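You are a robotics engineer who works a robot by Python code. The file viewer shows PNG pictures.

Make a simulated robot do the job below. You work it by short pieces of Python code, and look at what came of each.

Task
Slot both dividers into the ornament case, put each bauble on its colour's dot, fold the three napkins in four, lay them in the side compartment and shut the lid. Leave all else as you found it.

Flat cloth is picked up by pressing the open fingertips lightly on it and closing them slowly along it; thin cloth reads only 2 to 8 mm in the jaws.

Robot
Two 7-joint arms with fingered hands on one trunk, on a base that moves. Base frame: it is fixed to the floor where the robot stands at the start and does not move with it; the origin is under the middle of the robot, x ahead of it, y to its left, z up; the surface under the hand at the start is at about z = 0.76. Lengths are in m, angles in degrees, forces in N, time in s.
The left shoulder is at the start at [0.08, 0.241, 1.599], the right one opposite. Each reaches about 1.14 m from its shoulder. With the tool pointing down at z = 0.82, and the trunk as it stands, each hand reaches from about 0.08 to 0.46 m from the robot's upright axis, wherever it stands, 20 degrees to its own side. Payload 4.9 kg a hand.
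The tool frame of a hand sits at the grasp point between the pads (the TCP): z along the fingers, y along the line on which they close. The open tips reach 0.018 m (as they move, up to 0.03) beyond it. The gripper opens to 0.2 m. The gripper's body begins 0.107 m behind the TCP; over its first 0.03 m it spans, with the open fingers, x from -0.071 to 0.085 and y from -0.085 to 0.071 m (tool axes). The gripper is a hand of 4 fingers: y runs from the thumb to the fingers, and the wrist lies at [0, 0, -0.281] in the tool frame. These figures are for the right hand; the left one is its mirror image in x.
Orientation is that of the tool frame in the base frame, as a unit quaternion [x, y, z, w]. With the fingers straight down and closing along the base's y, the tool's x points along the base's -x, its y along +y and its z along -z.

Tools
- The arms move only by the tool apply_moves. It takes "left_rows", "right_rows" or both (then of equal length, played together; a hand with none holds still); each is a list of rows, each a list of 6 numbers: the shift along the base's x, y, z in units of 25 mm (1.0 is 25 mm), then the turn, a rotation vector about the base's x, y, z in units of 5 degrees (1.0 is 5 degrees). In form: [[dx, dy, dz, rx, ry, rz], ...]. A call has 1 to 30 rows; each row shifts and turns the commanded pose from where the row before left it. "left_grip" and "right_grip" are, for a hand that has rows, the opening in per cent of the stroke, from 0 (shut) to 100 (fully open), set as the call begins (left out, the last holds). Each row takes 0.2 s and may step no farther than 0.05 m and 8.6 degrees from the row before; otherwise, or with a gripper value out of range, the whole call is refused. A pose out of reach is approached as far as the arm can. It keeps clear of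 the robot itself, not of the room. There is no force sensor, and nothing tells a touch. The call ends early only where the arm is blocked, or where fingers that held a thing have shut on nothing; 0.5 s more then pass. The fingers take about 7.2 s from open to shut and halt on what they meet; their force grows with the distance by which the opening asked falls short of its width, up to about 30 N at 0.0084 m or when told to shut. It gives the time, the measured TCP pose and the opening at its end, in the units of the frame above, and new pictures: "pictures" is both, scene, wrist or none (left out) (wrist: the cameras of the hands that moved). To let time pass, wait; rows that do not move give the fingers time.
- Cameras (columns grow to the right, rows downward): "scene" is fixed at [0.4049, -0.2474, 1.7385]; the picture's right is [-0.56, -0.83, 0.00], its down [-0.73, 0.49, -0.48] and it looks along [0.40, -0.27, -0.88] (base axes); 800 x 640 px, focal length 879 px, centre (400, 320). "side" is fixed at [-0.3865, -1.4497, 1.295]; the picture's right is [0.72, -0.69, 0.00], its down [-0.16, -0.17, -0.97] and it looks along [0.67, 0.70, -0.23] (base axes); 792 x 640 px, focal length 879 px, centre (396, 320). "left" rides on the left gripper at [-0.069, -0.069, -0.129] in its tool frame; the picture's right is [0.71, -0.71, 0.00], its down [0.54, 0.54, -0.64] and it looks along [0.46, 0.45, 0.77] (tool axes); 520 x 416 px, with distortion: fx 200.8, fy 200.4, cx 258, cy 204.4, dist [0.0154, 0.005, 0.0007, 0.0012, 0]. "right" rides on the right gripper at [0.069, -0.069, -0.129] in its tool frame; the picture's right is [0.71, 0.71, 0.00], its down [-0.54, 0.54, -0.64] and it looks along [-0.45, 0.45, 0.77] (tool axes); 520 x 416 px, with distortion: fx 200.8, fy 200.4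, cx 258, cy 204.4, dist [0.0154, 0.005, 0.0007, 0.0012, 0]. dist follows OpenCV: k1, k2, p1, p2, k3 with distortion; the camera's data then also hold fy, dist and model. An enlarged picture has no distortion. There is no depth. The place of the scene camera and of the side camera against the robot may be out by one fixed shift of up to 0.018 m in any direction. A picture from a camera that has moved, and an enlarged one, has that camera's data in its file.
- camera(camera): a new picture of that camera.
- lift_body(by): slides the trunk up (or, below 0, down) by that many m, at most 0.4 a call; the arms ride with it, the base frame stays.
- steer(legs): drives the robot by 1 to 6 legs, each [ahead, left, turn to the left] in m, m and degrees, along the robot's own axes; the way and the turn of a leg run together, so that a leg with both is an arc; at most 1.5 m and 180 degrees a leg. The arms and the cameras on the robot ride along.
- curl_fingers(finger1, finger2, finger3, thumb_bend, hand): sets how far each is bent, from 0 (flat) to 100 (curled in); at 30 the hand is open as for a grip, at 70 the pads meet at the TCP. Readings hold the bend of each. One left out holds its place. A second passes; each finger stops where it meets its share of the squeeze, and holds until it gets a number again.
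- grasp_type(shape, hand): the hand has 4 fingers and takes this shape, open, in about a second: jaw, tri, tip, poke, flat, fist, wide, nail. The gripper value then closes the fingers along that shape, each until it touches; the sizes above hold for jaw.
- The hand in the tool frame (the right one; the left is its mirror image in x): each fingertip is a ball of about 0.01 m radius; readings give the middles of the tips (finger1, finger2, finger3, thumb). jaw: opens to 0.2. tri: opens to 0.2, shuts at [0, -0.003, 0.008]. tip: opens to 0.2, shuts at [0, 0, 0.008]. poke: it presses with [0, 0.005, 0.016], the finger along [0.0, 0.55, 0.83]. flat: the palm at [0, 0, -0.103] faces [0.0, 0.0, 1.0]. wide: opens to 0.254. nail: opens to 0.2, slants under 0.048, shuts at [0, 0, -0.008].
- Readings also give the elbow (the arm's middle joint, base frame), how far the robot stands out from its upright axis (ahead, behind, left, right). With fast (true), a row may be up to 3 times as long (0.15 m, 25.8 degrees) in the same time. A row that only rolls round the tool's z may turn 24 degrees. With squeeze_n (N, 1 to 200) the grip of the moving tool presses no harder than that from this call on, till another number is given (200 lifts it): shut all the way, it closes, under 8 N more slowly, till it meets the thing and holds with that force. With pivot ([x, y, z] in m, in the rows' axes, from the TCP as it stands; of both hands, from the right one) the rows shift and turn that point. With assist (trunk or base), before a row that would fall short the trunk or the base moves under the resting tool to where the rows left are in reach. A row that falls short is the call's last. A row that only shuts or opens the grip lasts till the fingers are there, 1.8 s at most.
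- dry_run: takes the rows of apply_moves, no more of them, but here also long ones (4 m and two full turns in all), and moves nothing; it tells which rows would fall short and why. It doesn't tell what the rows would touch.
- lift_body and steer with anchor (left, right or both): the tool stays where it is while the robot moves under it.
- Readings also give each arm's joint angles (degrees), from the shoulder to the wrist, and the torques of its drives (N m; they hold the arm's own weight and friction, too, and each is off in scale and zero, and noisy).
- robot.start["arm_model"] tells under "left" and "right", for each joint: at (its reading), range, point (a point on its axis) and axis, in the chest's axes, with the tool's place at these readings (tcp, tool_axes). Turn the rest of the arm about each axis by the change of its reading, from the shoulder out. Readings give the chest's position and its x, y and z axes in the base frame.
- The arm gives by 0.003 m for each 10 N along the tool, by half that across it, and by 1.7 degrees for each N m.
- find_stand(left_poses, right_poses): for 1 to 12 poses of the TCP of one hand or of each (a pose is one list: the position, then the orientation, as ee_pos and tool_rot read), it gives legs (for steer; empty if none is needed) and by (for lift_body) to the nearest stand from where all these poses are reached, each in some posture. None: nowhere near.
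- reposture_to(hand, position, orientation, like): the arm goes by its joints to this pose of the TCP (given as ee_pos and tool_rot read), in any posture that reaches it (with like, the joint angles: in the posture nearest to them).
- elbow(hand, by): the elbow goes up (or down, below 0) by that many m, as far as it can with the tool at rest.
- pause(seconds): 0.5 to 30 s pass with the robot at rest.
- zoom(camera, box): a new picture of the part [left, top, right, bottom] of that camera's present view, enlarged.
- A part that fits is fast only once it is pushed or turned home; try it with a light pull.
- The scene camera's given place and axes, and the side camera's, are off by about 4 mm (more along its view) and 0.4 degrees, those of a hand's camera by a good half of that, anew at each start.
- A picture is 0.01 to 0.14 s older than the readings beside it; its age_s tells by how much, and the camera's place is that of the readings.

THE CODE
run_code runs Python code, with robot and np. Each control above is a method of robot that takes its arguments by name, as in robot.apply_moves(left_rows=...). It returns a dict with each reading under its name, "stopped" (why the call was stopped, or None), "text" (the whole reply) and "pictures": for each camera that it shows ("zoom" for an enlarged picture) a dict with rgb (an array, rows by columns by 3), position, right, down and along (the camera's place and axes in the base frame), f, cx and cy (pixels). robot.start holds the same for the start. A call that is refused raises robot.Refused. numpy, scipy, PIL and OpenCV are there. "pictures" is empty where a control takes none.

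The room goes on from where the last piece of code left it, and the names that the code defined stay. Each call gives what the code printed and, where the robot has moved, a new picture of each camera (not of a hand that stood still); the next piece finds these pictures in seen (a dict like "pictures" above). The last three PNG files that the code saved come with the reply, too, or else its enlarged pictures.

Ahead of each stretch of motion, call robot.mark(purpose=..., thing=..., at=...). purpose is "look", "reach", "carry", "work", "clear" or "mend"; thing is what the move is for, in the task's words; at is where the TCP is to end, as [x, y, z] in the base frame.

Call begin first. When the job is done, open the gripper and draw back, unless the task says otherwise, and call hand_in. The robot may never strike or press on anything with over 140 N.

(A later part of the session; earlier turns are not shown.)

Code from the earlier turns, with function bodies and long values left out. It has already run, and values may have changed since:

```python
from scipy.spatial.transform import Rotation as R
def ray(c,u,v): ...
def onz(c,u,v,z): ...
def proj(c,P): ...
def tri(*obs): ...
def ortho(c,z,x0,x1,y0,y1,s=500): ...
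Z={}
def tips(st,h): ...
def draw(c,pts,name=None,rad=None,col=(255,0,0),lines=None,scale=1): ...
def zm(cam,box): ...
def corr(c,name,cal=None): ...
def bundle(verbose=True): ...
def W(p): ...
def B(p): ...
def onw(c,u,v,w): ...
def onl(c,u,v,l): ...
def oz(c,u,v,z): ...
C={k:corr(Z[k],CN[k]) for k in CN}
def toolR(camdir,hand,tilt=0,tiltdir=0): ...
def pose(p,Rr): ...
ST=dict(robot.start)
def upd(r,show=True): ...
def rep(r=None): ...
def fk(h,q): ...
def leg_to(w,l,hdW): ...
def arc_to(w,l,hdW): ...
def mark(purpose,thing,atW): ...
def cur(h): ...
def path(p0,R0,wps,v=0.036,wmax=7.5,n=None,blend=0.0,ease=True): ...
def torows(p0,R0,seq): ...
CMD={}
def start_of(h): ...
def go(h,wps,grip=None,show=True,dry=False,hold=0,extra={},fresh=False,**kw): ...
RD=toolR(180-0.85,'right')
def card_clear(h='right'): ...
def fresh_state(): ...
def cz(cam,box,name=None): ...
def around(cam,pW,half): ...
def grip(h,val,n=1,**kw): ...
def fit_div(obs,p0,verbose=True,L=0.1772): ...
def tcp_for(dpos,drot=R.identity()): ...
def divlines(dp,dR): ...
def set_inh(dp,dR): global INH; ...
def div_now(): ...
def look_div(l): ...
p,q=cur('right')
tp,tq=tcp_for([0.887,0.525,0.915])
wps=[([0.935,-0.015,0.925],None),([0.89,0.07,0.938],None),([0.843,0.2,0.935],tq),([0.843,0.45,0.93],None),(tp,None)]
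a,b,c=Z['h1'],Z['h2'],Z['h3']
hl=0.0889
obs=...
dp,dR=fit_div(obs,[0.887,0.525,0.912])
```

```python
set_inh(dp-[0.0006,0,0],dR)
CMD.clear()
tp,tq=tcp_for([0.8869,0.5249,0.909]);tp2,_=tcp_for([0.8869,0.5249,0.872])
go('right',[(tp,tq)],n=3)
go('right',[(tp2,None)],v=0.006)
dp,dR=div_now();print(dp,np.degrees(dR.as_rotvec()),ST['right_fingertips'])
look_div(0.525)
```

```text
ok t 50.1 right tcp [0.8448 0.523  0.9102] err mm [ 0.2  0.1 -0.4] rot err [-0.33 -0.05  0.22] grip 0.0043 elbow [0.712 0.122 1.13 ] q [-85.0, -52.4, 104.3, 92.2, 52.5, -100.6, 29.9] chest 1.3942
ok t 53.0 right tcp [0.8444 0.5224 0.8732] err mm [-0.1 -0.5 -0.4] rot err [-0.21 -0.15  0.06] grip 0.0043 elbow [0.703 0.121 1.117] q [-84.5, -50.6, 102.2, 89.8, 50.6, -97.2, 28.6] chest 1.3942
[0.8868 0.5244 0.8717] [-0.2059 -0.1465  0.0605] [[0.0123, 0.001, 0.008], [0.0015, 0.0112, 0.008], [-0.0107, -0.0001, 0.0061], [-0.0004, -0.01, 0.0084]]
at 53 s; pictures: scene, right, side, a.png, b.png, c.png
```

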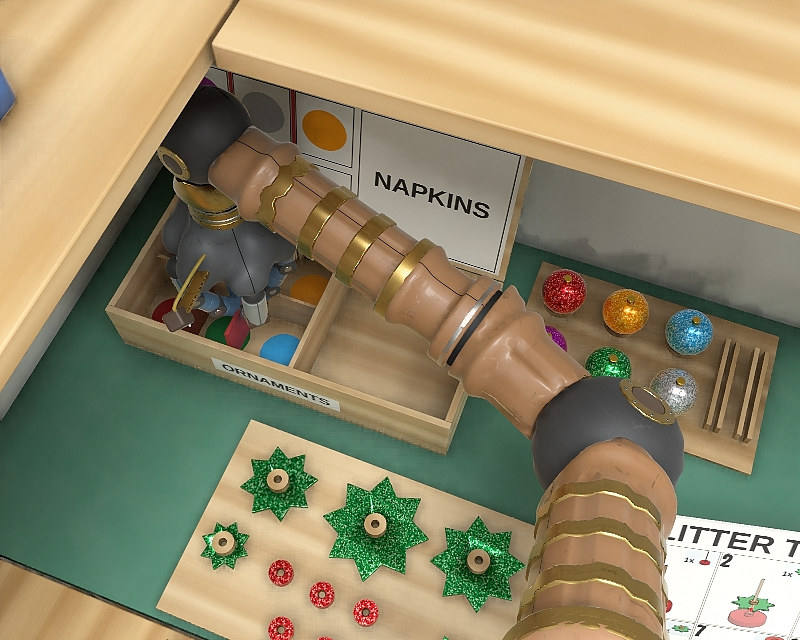

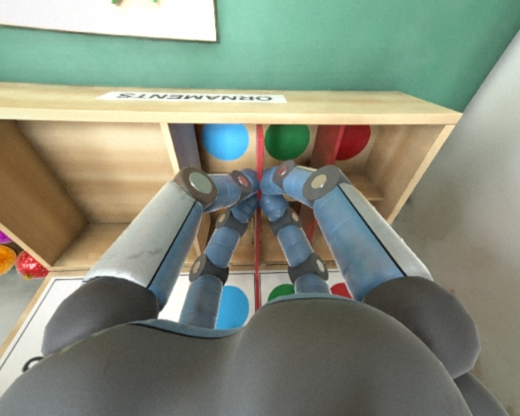

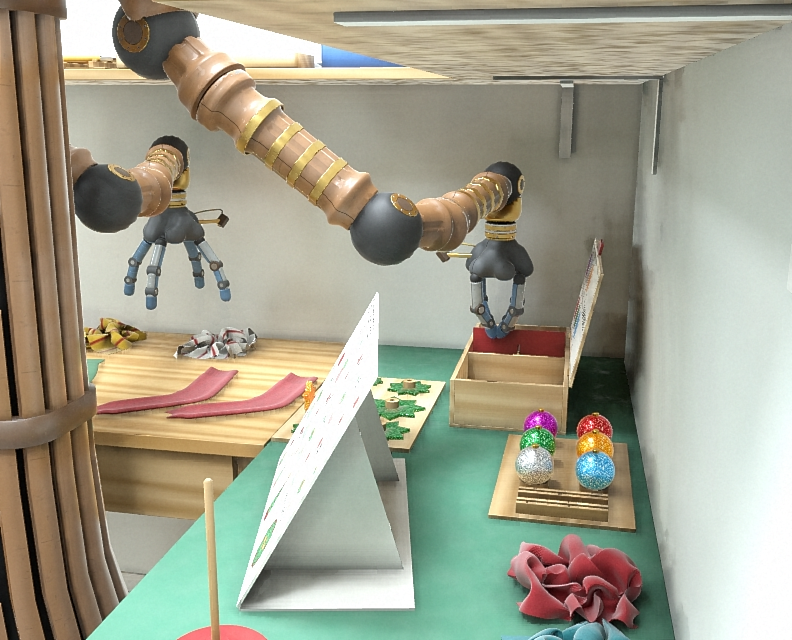

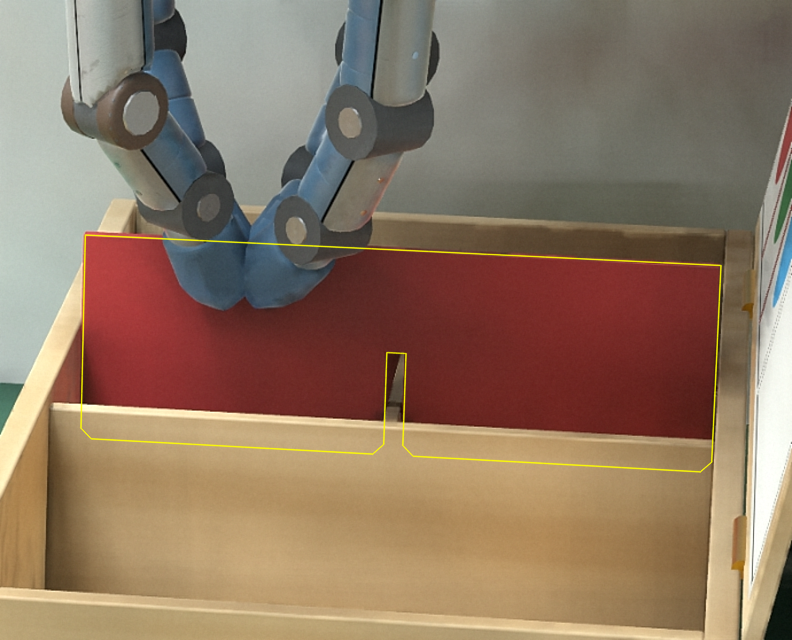

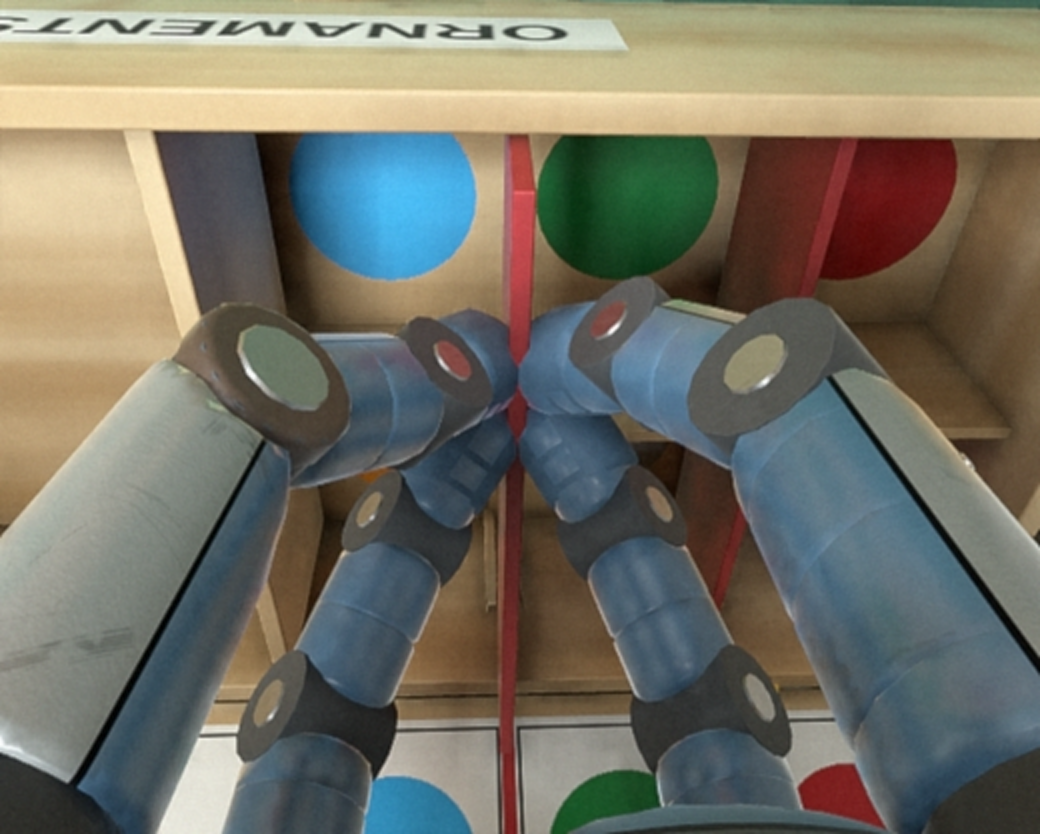

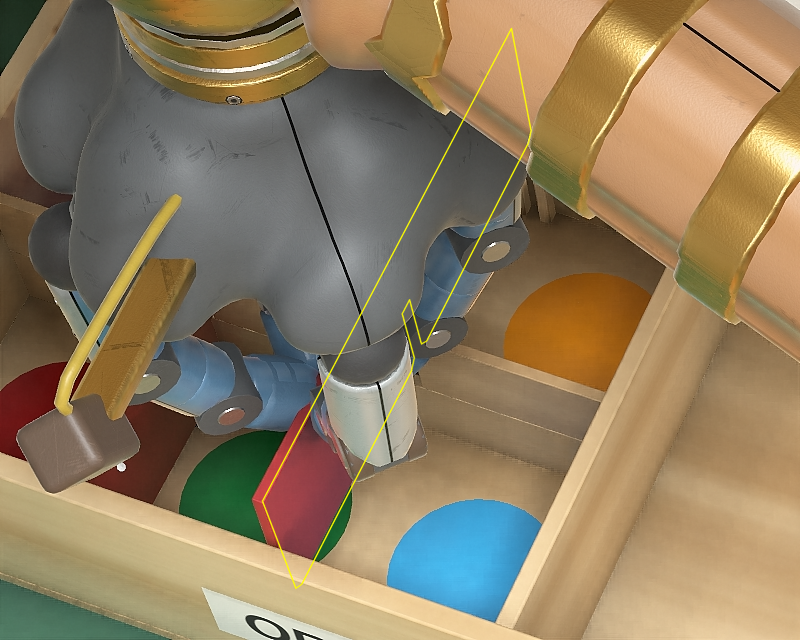

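```python
CMD.clear()
tp,tq=tcp_for([0.8869,0.5248,0.864]);tp2,_=tcp_for([0.8869,0.5248,0.8238])
go('right',[(tp,tq),(tp2,None)],v=0.006)
dp,dR=div_now();print(dp,np.degrees(dR.as_rotvec()),ST['right_fingertips'],ST['right_joint torques'])
look_div(0.525)
```

```text
ok t 55.3 right tcp [0.8444 0.5232 0.827 ] err mm [-0.2  0.3  1.6] rot err [-0.33 -0.04  0.06] grip 0.0043 elbow [0.692 0.125 1.105] q [-84.9, -48.7, 100.2, 85.7, 48.6, -92.7, 26.8] chest 1.3943
[0.8867 0.5252 0.8254] [-0.3311 -0.0438  0.0629] [[0.0123, 0.001, 0.008], [0.0015, 0.0112, 0.008], [-0.0102, -0.0012, 0.0061], [-0.0004, -0.01, 0.0084]] [-2.53, -38.38, 15.1, 8.99, 0.0, -0.28, -0.51]
at 55 s; pictures: scene, right, side, a.png, b.png, c.png
```

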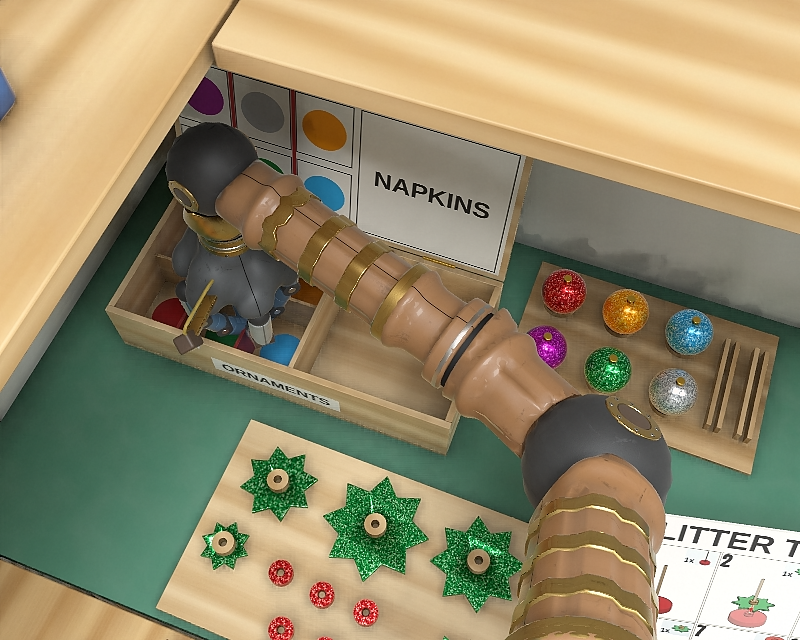

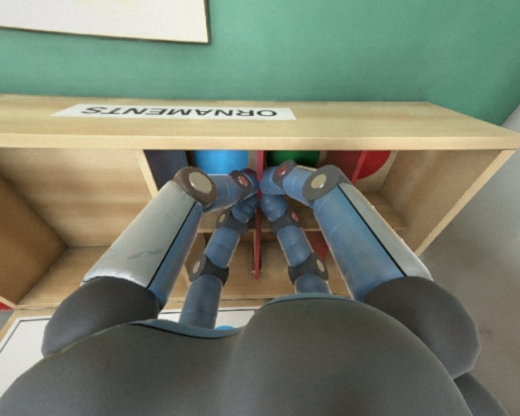

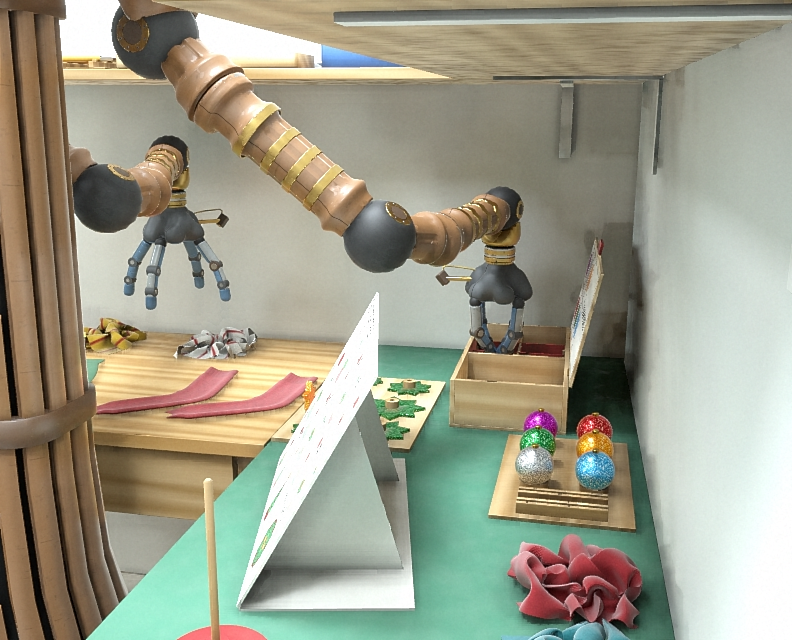

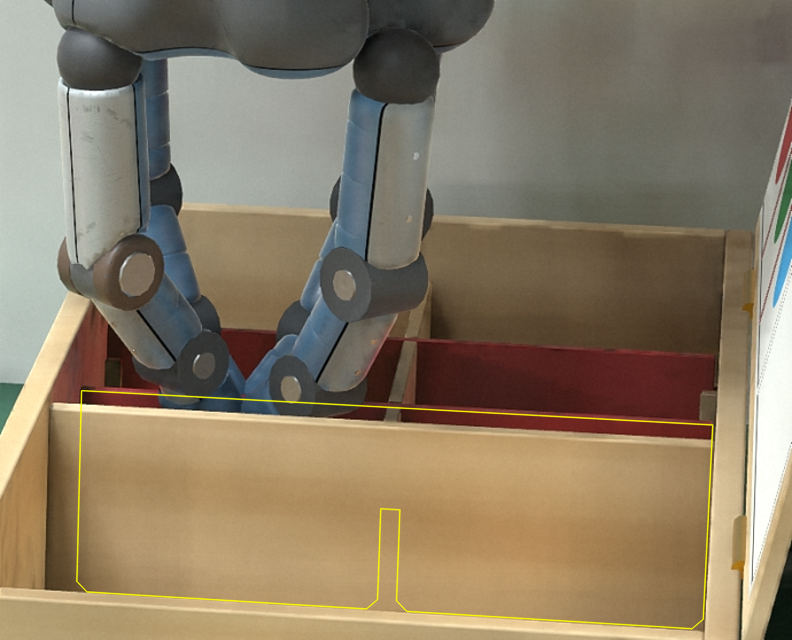

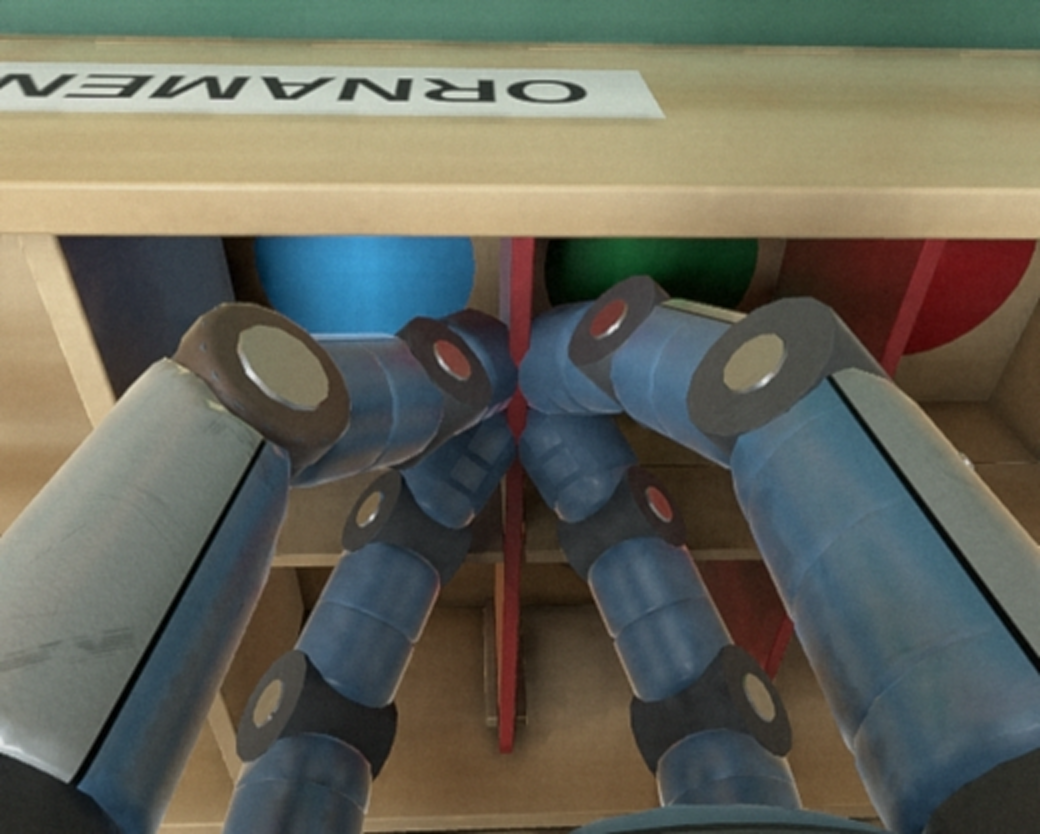

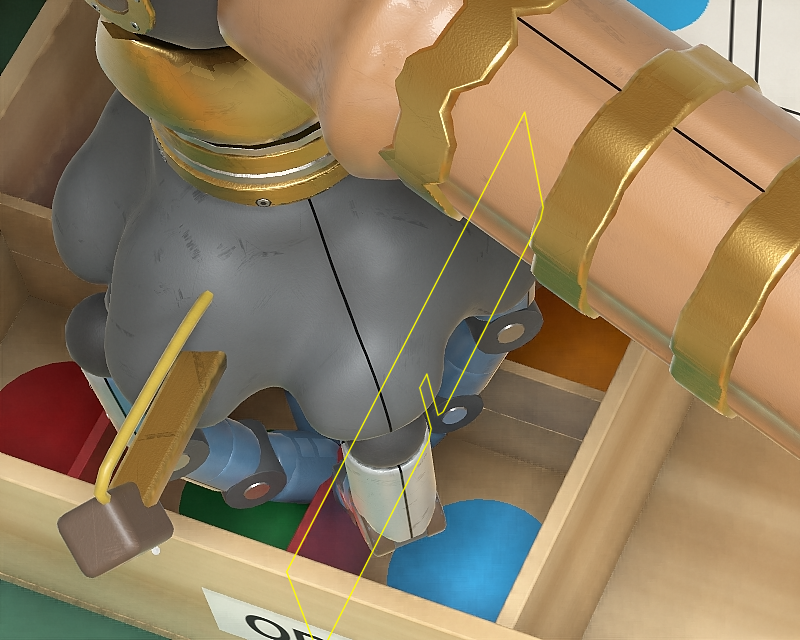

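```python
zc=cz('scene',[500,250,760,458])
circ=dict(red=(197,127,69.5),orange=(387.5,189.5,70.5),blue=(582.5,253.5,72),purple=(136,303,71),green=(332.5,369,72.5),silver=(534.5,437,74.5))
caps=dict(red=(209,88),orange=(404,150),blue=(605,215),purple=(147,265),green=(348,333),silver=(557,402))
caps2=dict(purple=(286,43),green=(273,121),silver=(258,208),orange=(539,141),red=(539,62),blue=(540,231))
BA={}
for n in circ:
    cp=W(tri((zc,*caps[n]),(C['s2'],*caps2[n]))[0])
    o,d=ray(zc,*circ[n][:2]);o=W(o);d=W(d);t=((cp[:2]-o[:2])@d[:2])/(d[:2]@d[:2]);cen=o+t*d
    dep=(B(cen)-zc['position'])@zc['along'];cosa=dep/np.linalg.norm(B(cen)-zc['position'])
    BA[n]=cen;print(n,'cap',cp,'centre',cen,'r',circ[n][2]*dep/zc['f']*cosa**0.5)
def finger(rho):
    ang=lambda t:np.radians(np.array([-28,-18,-12])*(1-t)+np.array([-4.5,31,42.5])*t)
    Ls=np.array([0.064,0.045,0.0244])
    ts=np.linspace(0,1.2,121);rr=[0.058-(Ls*np.sin(ang(t))).sum() for t in ts]
    a=ang(np.interp(-rho,-np.array(rr),ts))
    return np.c_[0.058-np.r_[0,np.cumsum(Ls*np.sin(a))],-0.1125+np.r_[0,np.cumsum(Ls*np.cos(a))]]
print(finger(0.033),finger(0.0145))
def boxd(P,lo,hi):
    d=np.maximum(np.maximum(lo-P,P-hi),0);return np.linalg.norm(d,axis=1)
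BOX=[([0.789,0.26,0.76],[0.798,0.68,0.8445]),([0.976,0.26,0.76],[0.985,0.68,0.8445]),([0.789,0.6713,0.76],[0.985,0.68,0.8445]),([0.79,0.4465,0.76],[0.98,0.4525,0.841]),
     ([0.8847,0.45,0.76],[0.8887,0.672,0.8253]),([0.79,0.5973,0.76],[0.98,0.6013,0.8257]),([0.79,0.523,0.76],[0.98,0.527,0.8257])]
def hand_pts(rho,which=(0,1,2,3),rho_other=None):
    P=[];Rd=[]
    for i,a in enumerate([0,90,180,270]):
        f=finger(rho if i in which else rho_other);e=np.array([np.cos(np.radians(a)),np.sin(np.radians(a)),0]);t=np.array([-e[1],e[0],0])
        for j in range(3):
            for s in np.linspace(0,1,7):
                x=f[j]*(1-s)+f[j+1]*s;P.append(e*x[0]+[0,0,x[1]]);Rd.append(0.0105 if j==2 else 0.011)
        for j in(1,2):
            for s in(-1,1): P.append(e*f[j][0]+[0,0,f[j][1]]+s*t*0.003);Rd.append(0.011)
        P.append(e*0.05+[0,0,-0.125]);Rd.append(0.025)
    return np.array(P),np.array(Rd)
def clear_case(P,Rd):
    d=np.min([boxd(P,np.array(lo),np.array(hi)) for lo,hi in BOX],0)
    lid=np.where(P[:,2]>0.84,((0.9845+(P[:,2]-0.845)*0.21)-P[:,0])*0.978,1)
    return (np.minimum(d,lid)-Rd).min()
CELL=dict(red=(0.8413,0.6363),green=(0.8413,0.5622),blue=(0.8413,0.4878),purple=(0.9323,0.6363),silver=(0.9323,0.5622),orange=(0.9323,0.4878))
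from scipy.optimize import differential_evolution
RB=0.027
def lowest(cell,lat,x,HP):
    P,Rd,off=HP
    Rh=R.from_rotvec(np.radians([x[0],x[1],0]))*R.from_euler('z',x[2],degrees=True)*R.from_euler('x',180,degrees=True)
    Q=Rh.apply(P-[0,0,off])+[CELL[cell][0]+x[3],CELL[cell][1]+x[4],0]
    lo,hi=0.79,0.86
    for _ in range(9):
        m=(lo+hi)/2
        if min(clear_case(Q+[0,0,m+dz],Rd) for dz in(0,0.008))>0.0003: hi=m
        else: lo=m
    return hi-0.793
for lat in(25,35):
    rho=(RB+0.0095)*np.cos(np.radians(lat));off=finger(rho)[3,1]+(RB+0.0095)*np.sin(np.radians(lat))
    HP=hand_pts(rho)+(off,)
    for cell in('green','silver','purple','red'):
        s=differential_evolution(lambda x:lowest(cell,lat,x,HP),[(-20,20),(-25,25),(0,90),(-0.014,0.014),(-0.006,0.006)],popsize=7,maxiter=14,seed=1,polish=False)
        print(lat,cell,'drop',round(s.fun,4),s.x,'plain',round(lowest(cell,lat,[0,0,45,0,0],HP),4))
```

```text
red cap [1.0279 0.1901 0.8267] centre [1.0279 0.1899 0.797 ] r 0.027494164065032575
orange cap [1.0265 0.1125 0.8273] centre [1.0264 0.112  0.7972] r 0.02733262244523565
blue cap [1.0252 0.0345 0.8274] centre [1.0251 0.0342 0.797 ] r 0.027291129824188725
purple cap [0.9441 0.1913 0.8271] centre [0.9441 0.1909 0.7959] r 0.027190382979517043
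green cap [0.9428 0.1137 0.8271] centre [0.9427 0.1131 0.7968] r 0.027176138898962827
silver cap [0.9416 0.0354 0.8275] centre [0.9416 0.0353 0.797 ] r 0.027268160573416144
[[ 0.058  -0.1125]
 [ 0.0662 -0.049 ]
 [ 0.0473 -0.0082]
 [ 0.033   0.0116]] [[ 0.058  -0.1125]
 [ 0.0599 -0.0485]
 [ 0.0329 -0.0125]
 [ 0.0145  0.0035]]
25 green drop 0.0187 [ 0.2696 -0.6337 45.7192  0.0069  0.0002] plain 0.0246
25 silver drop 0.0189 [-3.1863 -0.0039 44.5494 -0.0051 -0.0016] plain 0.0242
25 purple drop 0.026 [10.8575  1.0954 44.701  -0.0068  0.0019] plain 0.0371
25 red drop 0.0282 [17.2684 -3.4744 41.9666  0.0093  0.0043] plain 0.0371
35 green drop 0.0099 [-1.8817  0.504  45.6991  0.0078 -0.0013] plain 0.0176
35 silver drop 0.0104 [-7.6356  0.0848 45.755  -0.005  -0.0057] plain 0.017
35 purple drop 0.0174 [ 8.4218  0.2862 44.3311 -0.0098  0.0011] plain 0.0276
35 red drop 0.017 [ 7.8695  0.3155 45.2188  0.006   0.0011] plain 0.0276
at 55 s; pictures: 156_zoom.png
```

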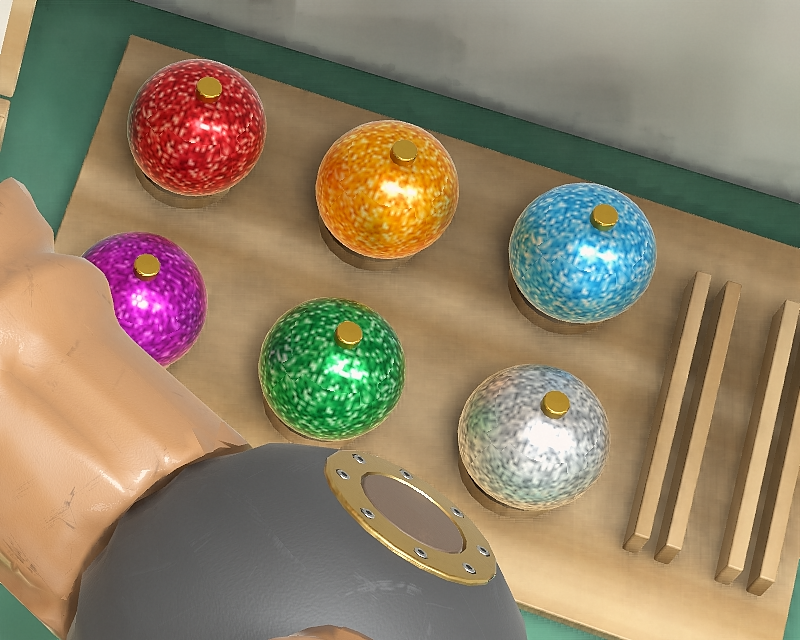

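```python
RB=0.0272;LAT=34
rho=(RB+0.0095)*np.cos(np.radians(LAT));OFF=finger(rho)[3,1]+(RB+0.0095)*np.sin(np.radians(LAT));print(rho,OFF)
HP=hand_pts(rho+0.001)+(OFF,)
def lowest2(cell,x):
    P,Rd,off=HP
    Rh=R.from_rotvec(np.radians([x[0],x[1],0]))*R.from_euler('z',45,degrees=True)*R.from_euler('x',180,degrees=True)
    Q=Rh.apply(P-[0,0,off])+[CELL[cell][0]+x[2],CELL[cell][1]+x[3],0]
    lo,hi=0.793,0.85
    for _ in range(9):
        m=(lo+hi)/2
        if clear_case(Q+[0,0,m],Rd)>0.0: hi=m
        else: lo=m
    return hi-0.793
PL={}
for cell in CELL:
    s=differential_evolution(lambda x:lowest2(cell,x)+0.00006*np.hypot(x[0],x[1]),[(-30,30),(-30,30),(-0.012,0.012),(-0.005,0.005)],popsize=10,maxiter=30,seed=1,polish=False,tol=1e-3)
    PL[cell]=(s.x,lowest2(cell,s.x));print(cell,round(PL[cell][1],4),s.x)
```

```text
0.030425678912770024 0.031198993385326675
red 0.0181 [ 8.7344 -0.0157  0.0037  0.0015]
green 0.0106 [ 0.0027  0.0018  0.0076 -0.    ]
blue 0.0166 [-6.996  -0.158   0.0041 -0.0012]
purple 0.0181 [ 8.7993  0.0213 -0.0037  0.0015]
silver 0.0105 [-1.71    0.0119 -0.0064 -0.0012]
orange 0.0166 [-6.2865  0.0025 -0.0091 -0.0006]
at 55 s; pictures: none, as the robot has not moved
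```

```python
mark('clear','divider',[0.845,0.523,0.89])
grip('right',11)
p,q=CMD['right']
go('right',[([p[0],p[1],0.85],None)],v=0.012)
def tiltR(rx,ry,cam=180): return R.from_rotvec(B(np.radians([rx,ry,0])))*toolR(cam,'right')
def tcp_ball(c,Rr,off=None): return np.array(c)-(off or OFF)*W(Rr.as_matrix()[:,2])
Rg=tiltR(0,0);tp=tcp_ball(BA['green'],Rg)
mark('reach','green bauble',tp)
go('right',[([0.845,0.51,0.89],None),([0.86,0.3,0.905],Rg),([0.885,0.19,0.9],None),(tp+[0,0,0.05],None),(tp+[0,0,0.02],None)],grip=28,v=0.04,blend=0.8)
go('right',[(tp,None)],v=0.01)
print(ST['right_fingertips'],card_clear())
Z['h2']=cz('right',[190,110,330,260]);draw(Z['h2'],[B(BA['green'])],'b.png',RB,col=(255,255,0),scale=1.5)
Z['h1']=around('side',BA['green'],0.07);draw(Z['h1'],tips(ST,'right'),'a.png',0.01)
Z['h3']=around('scene',[0.887,0.56,0.82],0.11);draw(Z['h3'],[],'c.png');
```

```text
None t 56.7 tcp [0.8448 0.5229 0.8256] grip 0.0222 [65.0, 66.0, 66.0, 66.0] [[0.0215, 0.0003, 0.0082], [0.0, 0.0207, 0.0082], [-0.0214, -0.0001, 0.0078], [0.0012, -0.0208, 0.0081]]
ok t 57.8 right tcp [0.8441 0.5229 0.85  ] err mm [-0.5  0.1  0. ] rot err [0.22 0.24 0.07] grip 0.022 elbow [0.698 0.12  1.111] q [-84.3, -49.7, 100.9, 88.1, 49.9, -94.6, 27.7] chest 1.3942
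ok t 61.1 right tcp [0.9431 0.1124 0.8479] err mm [ 0.4 -0.7 -0.1] rot err [ 0.23  0.02 -0.1 ] grip 0.056 elbow [ 0.6   -0.128  1.121] q [-39.9, -52.0, 93.1, 94.4, 52.3, -94.8, -5.3] chest 1.394
ok t 62.3 right tcp [0.9428 0.1133 0.8286] err mm [0.  0.2 0.6] rot err [0.11 0.01 0.06] grip 0.056 elbow [ 0.597 -0.123  1.114] q [-39.9, -51.1, 92.0, 92.9, 51.2, -93.1, -5.9] chest 1.394
[[0.037, -0.0006, 0.0076], [-0.0006, 0.0374, 0.0082], [-0.0377, 0.0001, 0.0089], [-0.0004, -0.0386, 0.0075]] 0.031
at 62 s; pictures: scene, right, side, b.png, a.png, c.png
```

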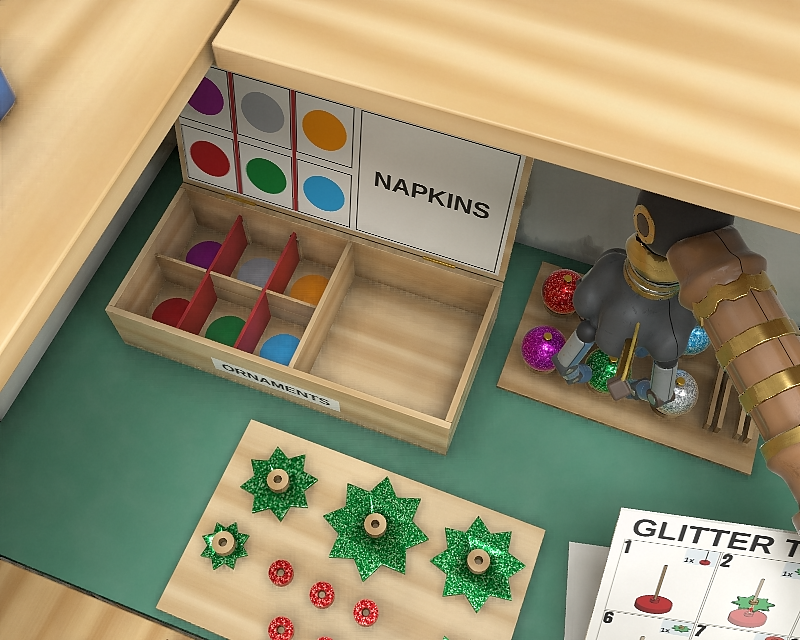

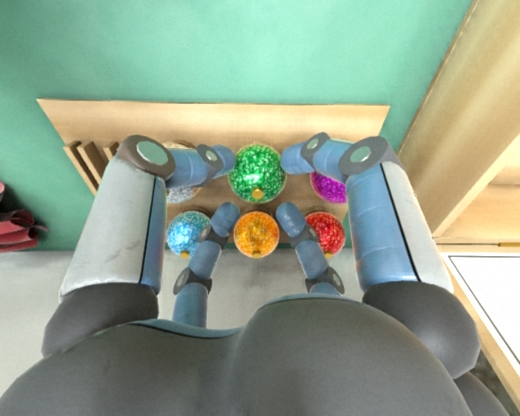

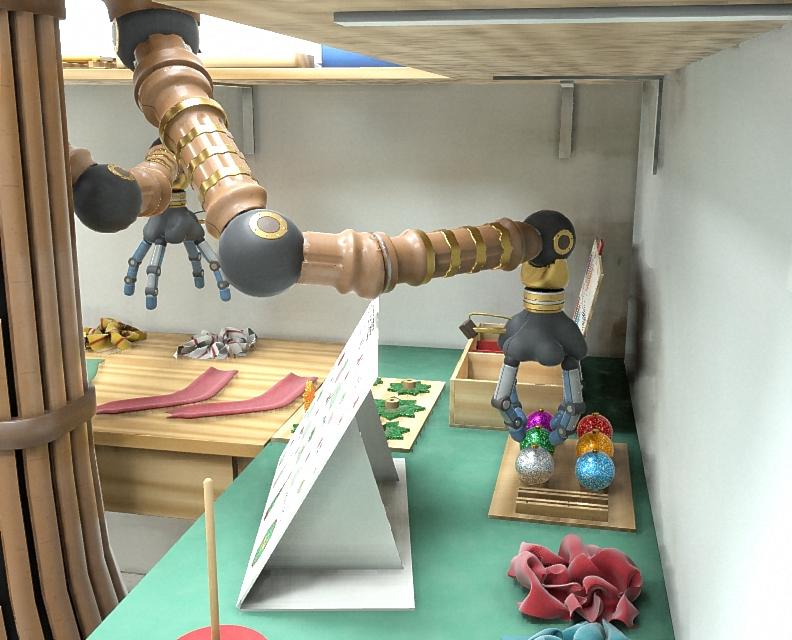

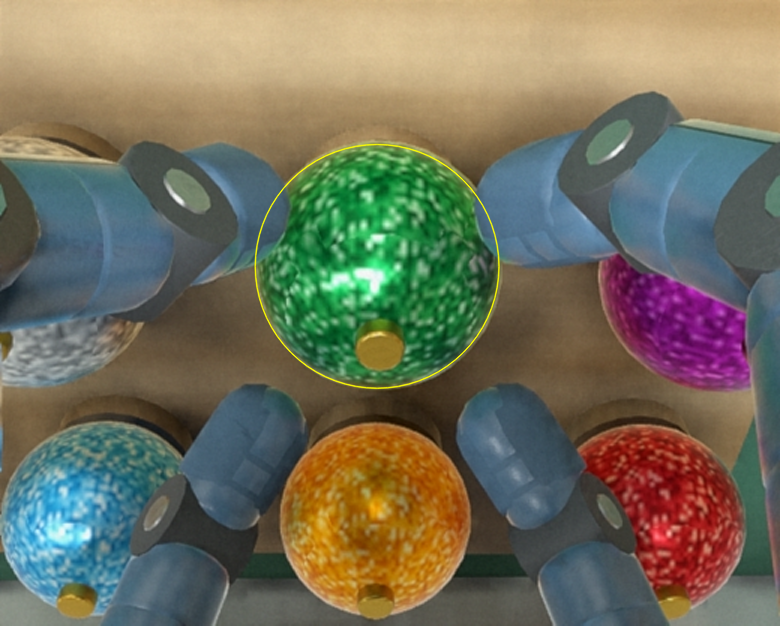

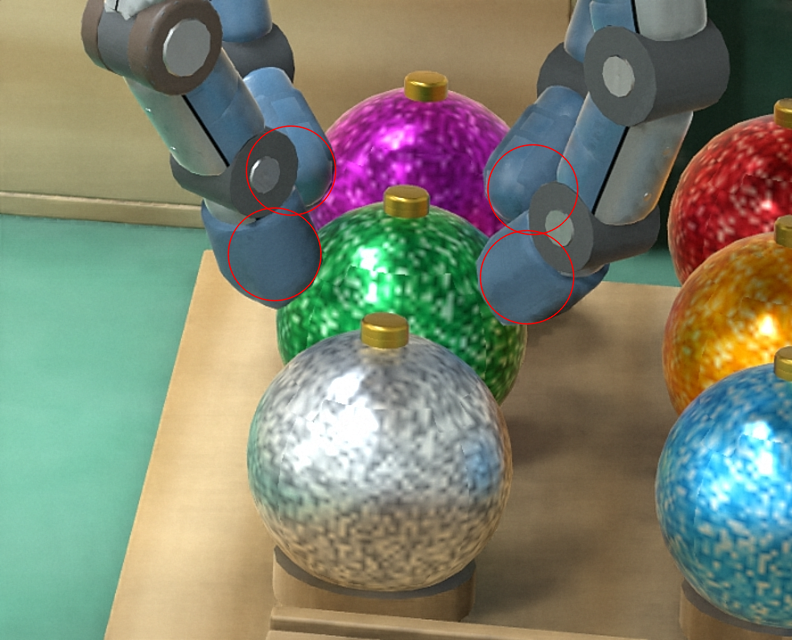

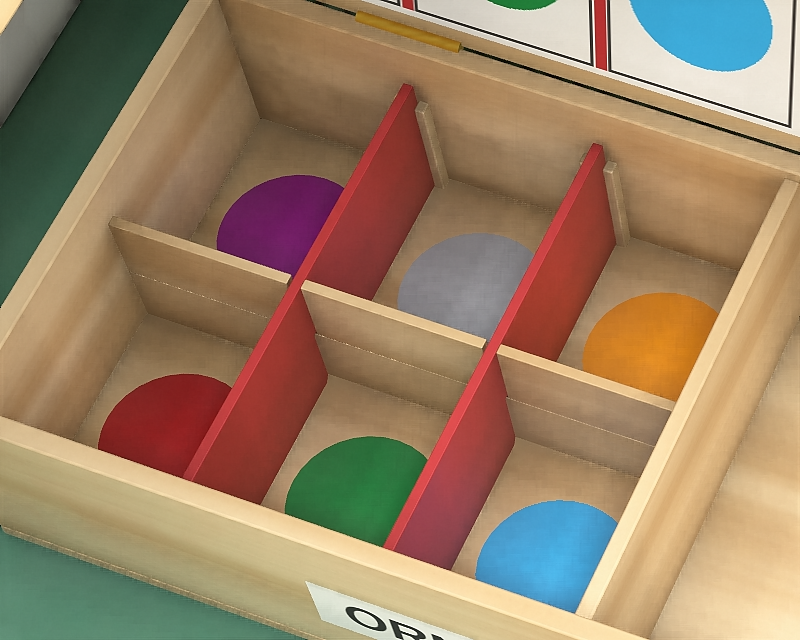

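```python
OFF=0.0292
tp=tcp_ball(BA['green'],Rg)
go('right',[(tp,None)],n=1,ease=False,grip=0,extra=dict(squeeze_n=6),hold=6)
print(ST['right_fingertips'])
mark('carry','green bauble',[0.848,0.562,0.835])
go('right',[(tp+[0,0,0.012],None)],v=0.006)
print(ST['right_fingertips'])
Z['h1']=around('side',BA['green']+[0,0,0.012],0.07);draw(Z['h1'],[B(cur('right')[0]-[0,0,OFF])],'a.png',RB);
```

```text
ok t 63.9 right tcp [0.9424 0.1123 0.8283] err mm [-0.3 -0.8  2.3] rot err [ 0.11  0.01 -0.1 ] grip 0.0335 elbow [ 0.596 -0.124  1.114] q [-39.9, -51.1, 91.9, 92.8, 51.1, -93.0, -6.0] chest 1.394
[[0.026, -0.0001, 0.0075], [-0.0001, 0.0263, 0.0068], [-0.0247, 0.0, 0.0073], [-0.0003, -0.0227, 0.0071]]
ok t 65.2 right tcp [0.9426 0.1132 0.8381] err mm [-0.1  0.1  0.1] rot err [ 0.11  0.01 -0.1 ] grip 0.024 elbow [ 0.599 -0.126  1.118] q [-39.9, -51.6, 92.4, 93.7, 51.7, -93.9, -5.5] chest 1.3939
[[0.0222, 0.0, 0.0075], [-0.0003, 0.0243, 0.0084], [-0.0193, -0.0004, 0.007], [0.0004, -0.0199, 0.0079]]
at 66 s; pictures: scene, right, side, a.png
```

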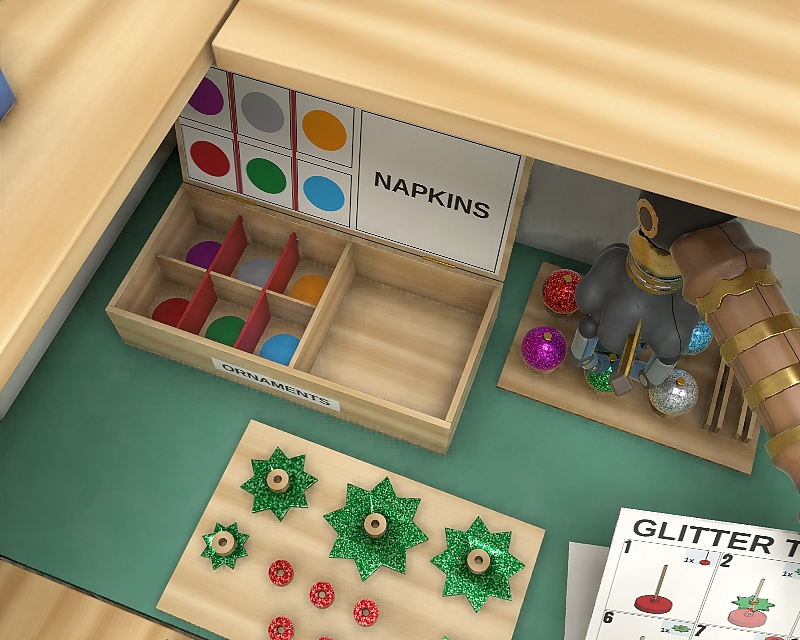

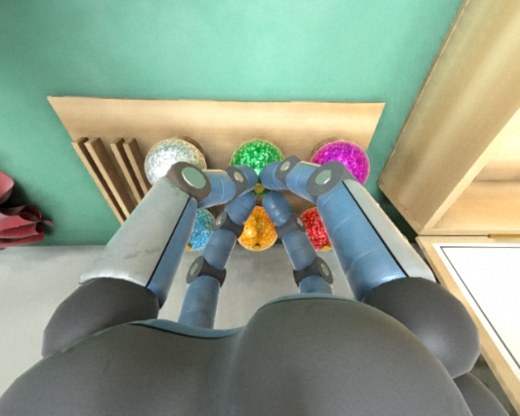

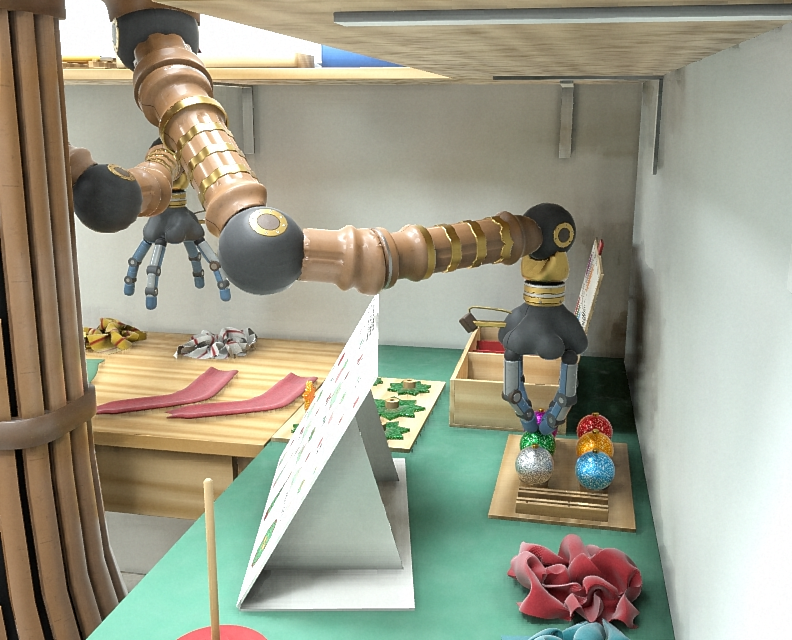

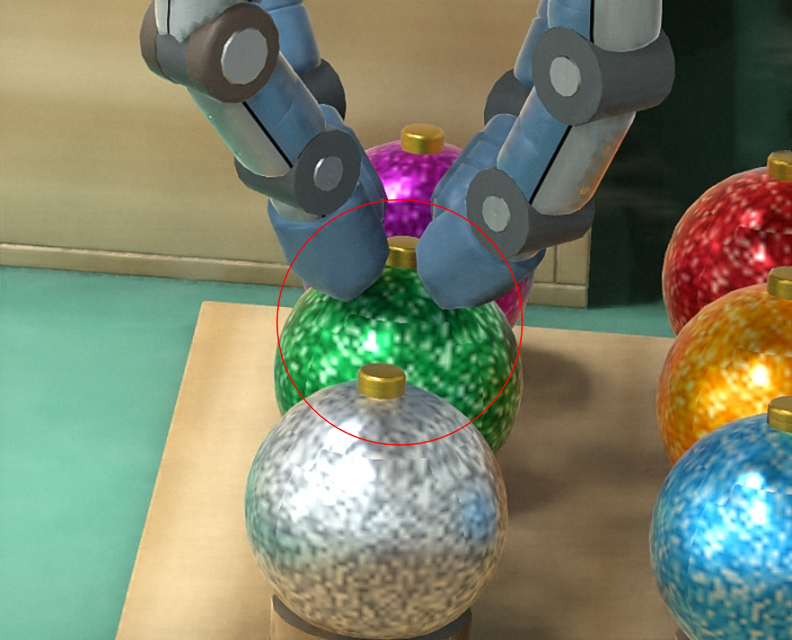

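```python
OFF=0.0245
tp=tcp_ball(BA['green'],Rg)
mark('mend','green bauble',tp)
go('right',[(tp+[0,0,0.011],None)],n=5,ease=False,grip=27)
go('right',[(tp,None)],v=0.006)
print(ST['right_fingertips'])
grip('right',0,squeeze_n=6)
mark('carry','green bauble',[0.848,0.562,0.835])
go('right',[(tp+[0,0,0.012],None)],v=0.006)
print(ST['right_fingertips'])
Z['h1']=around('side',BA['green']+[0,0,0.012],0.07);draw(Z['h1'],[B(cur('right')[0]-[0,0,OFF])],'a.png',RB);
```

```text
ok t 66.9 right tcp [0.9426 0.1132 0.8329] err mm [-0.1  0.1  0.6] rot err [0.11 0.01 0.06] grip 0.0548 elbow [ 0.598 -0.125  1.116] q [-39.9, -51.4, 92.1, 93.3, 51.5, -93.4, -5.7] chest 1.3939
ok t 67.8 right tcp [0.9428 0.1123 0.8216] err mm [ 0.1 -0.8  0.3] rot err [ 0.1   0.12 -0.1 ] grip 0.055 elbow [ 0.596 -0.123  1.113] q [-39.9, -50.9, 91.6, 92.2, 51.0, -92.4, -6.2] chest 1.394
[[0.0371, 0.0001, 0.008], [-0.0005, 0.0372, 0.0075], [-0.0368, 0.0003, 0.0083], [-0.0004, -0.0367, 0.0075]]
None t 69.1 tcp [0.9427 0.1129 0.8243] grip 0.0413 [63.0, 63.0, 63.0, 62.0] [[0.0273, 0.0001, 0.0071], [0.0001, 0.0279, 0.0069], [-0.0281, -0.0001, 0.0059], [-0.0001, -0.0269, 0.007]]
STOPPED stopped in row 4 (right hand): the held thing left the tool; the commanded pose is now the measured one t 70.7 right tcp [0.9428 0.1134 0.8338] err mm [0.1 0.2 0.5] rot err [ 0.11  0.01 -0.1 ] grip 0.023 elbow [ 0.598 -0.125  1.117] q [-39.9, -51.5, 92.1, 93.3, 51.6, -93.4, -5.6] chest 1.394
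[[0.0226, -0.0002, 0.0089], [-0.0008, 0.0224, 0.0087], [-0.0217, 0.0004, 0.0089], [-0.0004, -0.0201, 0.0076]]
at 71 s; pictures: scene, right, side, a.png
```

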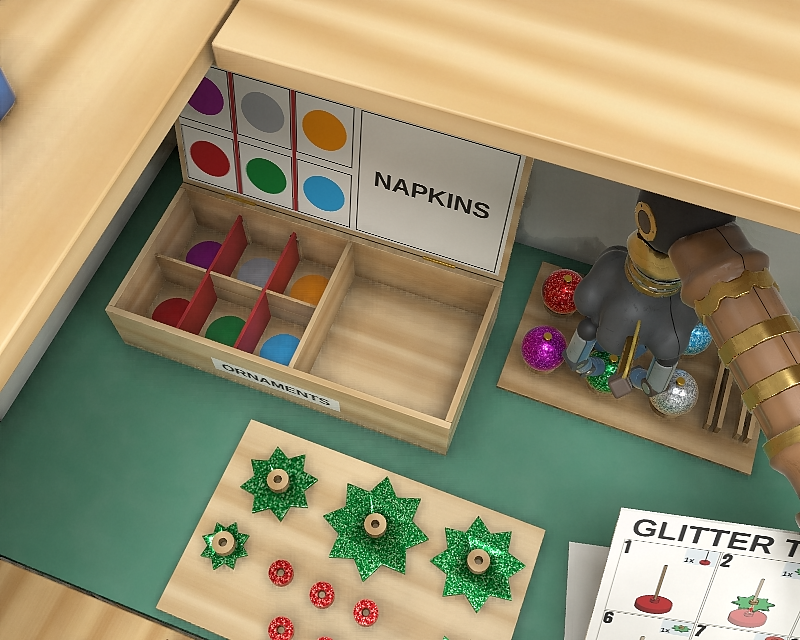

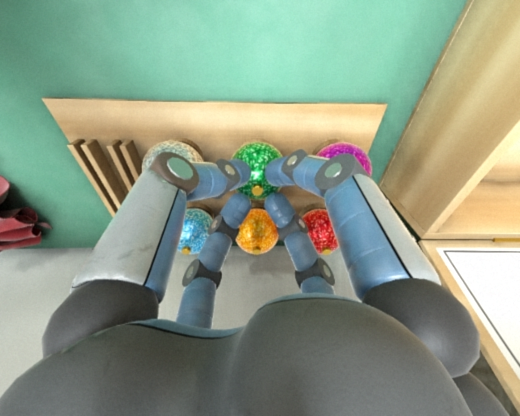

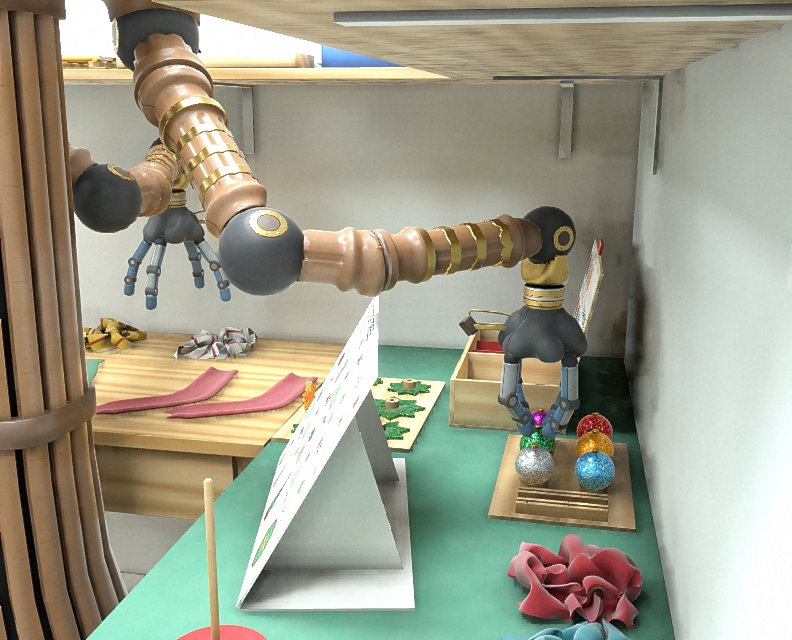

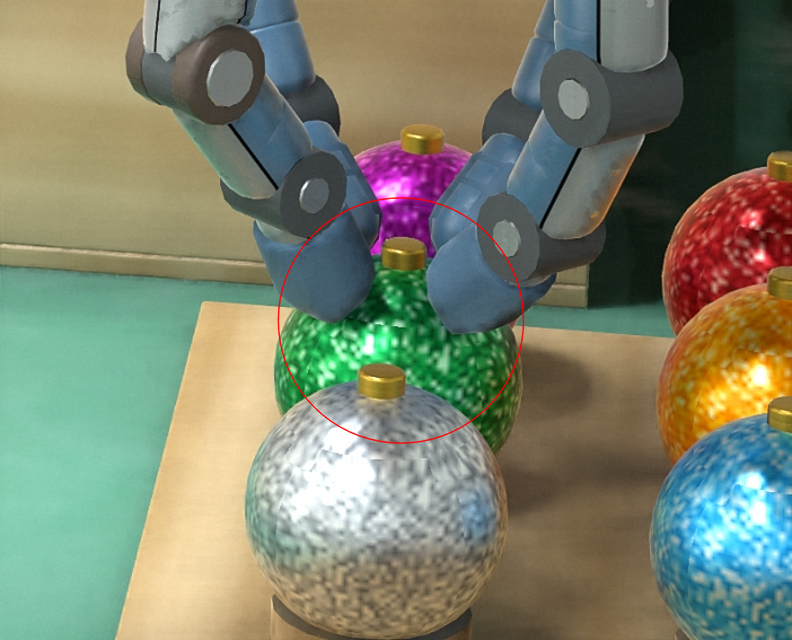

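```python
OFF=0.0145
tp=tcp_ball(BA['green'],Rg)
mark('mend','green bauble',tp)
go('right',[(tp+[0,0,0.021],None)],n=6,ease=False,grip=31)
go('right',[(tp,None)],v=0.009)
print(ST['right_fingertips'])
grip('right',0,squeeze_n=2)
mark('carry','green bauble',[0.848,0.562,0.835])
go('right',[(tp+[0,0,0.012],None)],v=0.006)
print(ST['right_fingertips'])
Z['h1']=around('side',BA['green']+[0,0,0.012],0.07);draw(Z['h1'],[B(cur('right')[0]-[0,0,OFF])],'a.png',RB);
```

```text
ok t 72.5 right tcp [0.9427 0.1137 0.8324] err mm [-0.   0.6  0.1] rot err [0. 0. 0.] grip 0.0628 elbow [ 0.598 -0.125  1.116] q [-40.0, -51.4, 92.1, 93.2, 51.5, -93.3, -5.6] chest 1.394
ok t 73.6 right tcp [0.9423 0.1139 0.8107] err mm [-0.4  0.7 -0.6] rot err [ 0.   -0.    0.16] grip 0.0628 elbow [ 0.595 -0.121  1.11 ] q [-40.1, -50.4, 91.0, 91.3, 50.5, -91.3, -6.4] chest 1.394
[[0.041, 0.0005, 0.007], [0.0, 0.041, 0.0077], [-0.0405, 0.0003, 0.0081], [-0.0003, -0.0411, 0.0078]]
None t 75.4 tcp [0.9425 0.1135 0.8112] grip 0.048 [60.0, 60.0, 60.0, 61.0] [[0.0351, 0.0006, 0.008], [0.0001, 0.0345, 0.0085], [-0.0352, 0.0007, 0.0083], [-0.0003, -0.034, 0.009]]
ok t 76.5 right tcp [0.9427 0.1137 0.822 ] err mm [-0.   0.6 -1.3] rot err [0. 0. 0.] grip 0.048 elbow [ 0.597 -0.123  1.113] q [-40.0, -51.0, 91.5, 92.3, 51.1, -92.3, -6.0] chest 1.3939
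[[0.0351, 0.0006, 0.008], [0.0001, 0.0345, 0.0085], [-0.0352, 0.0007, 0.0083], [-0.0003, -0.034, 0.009]]
at 77 s; pictures: scene, right, side, a.png
```

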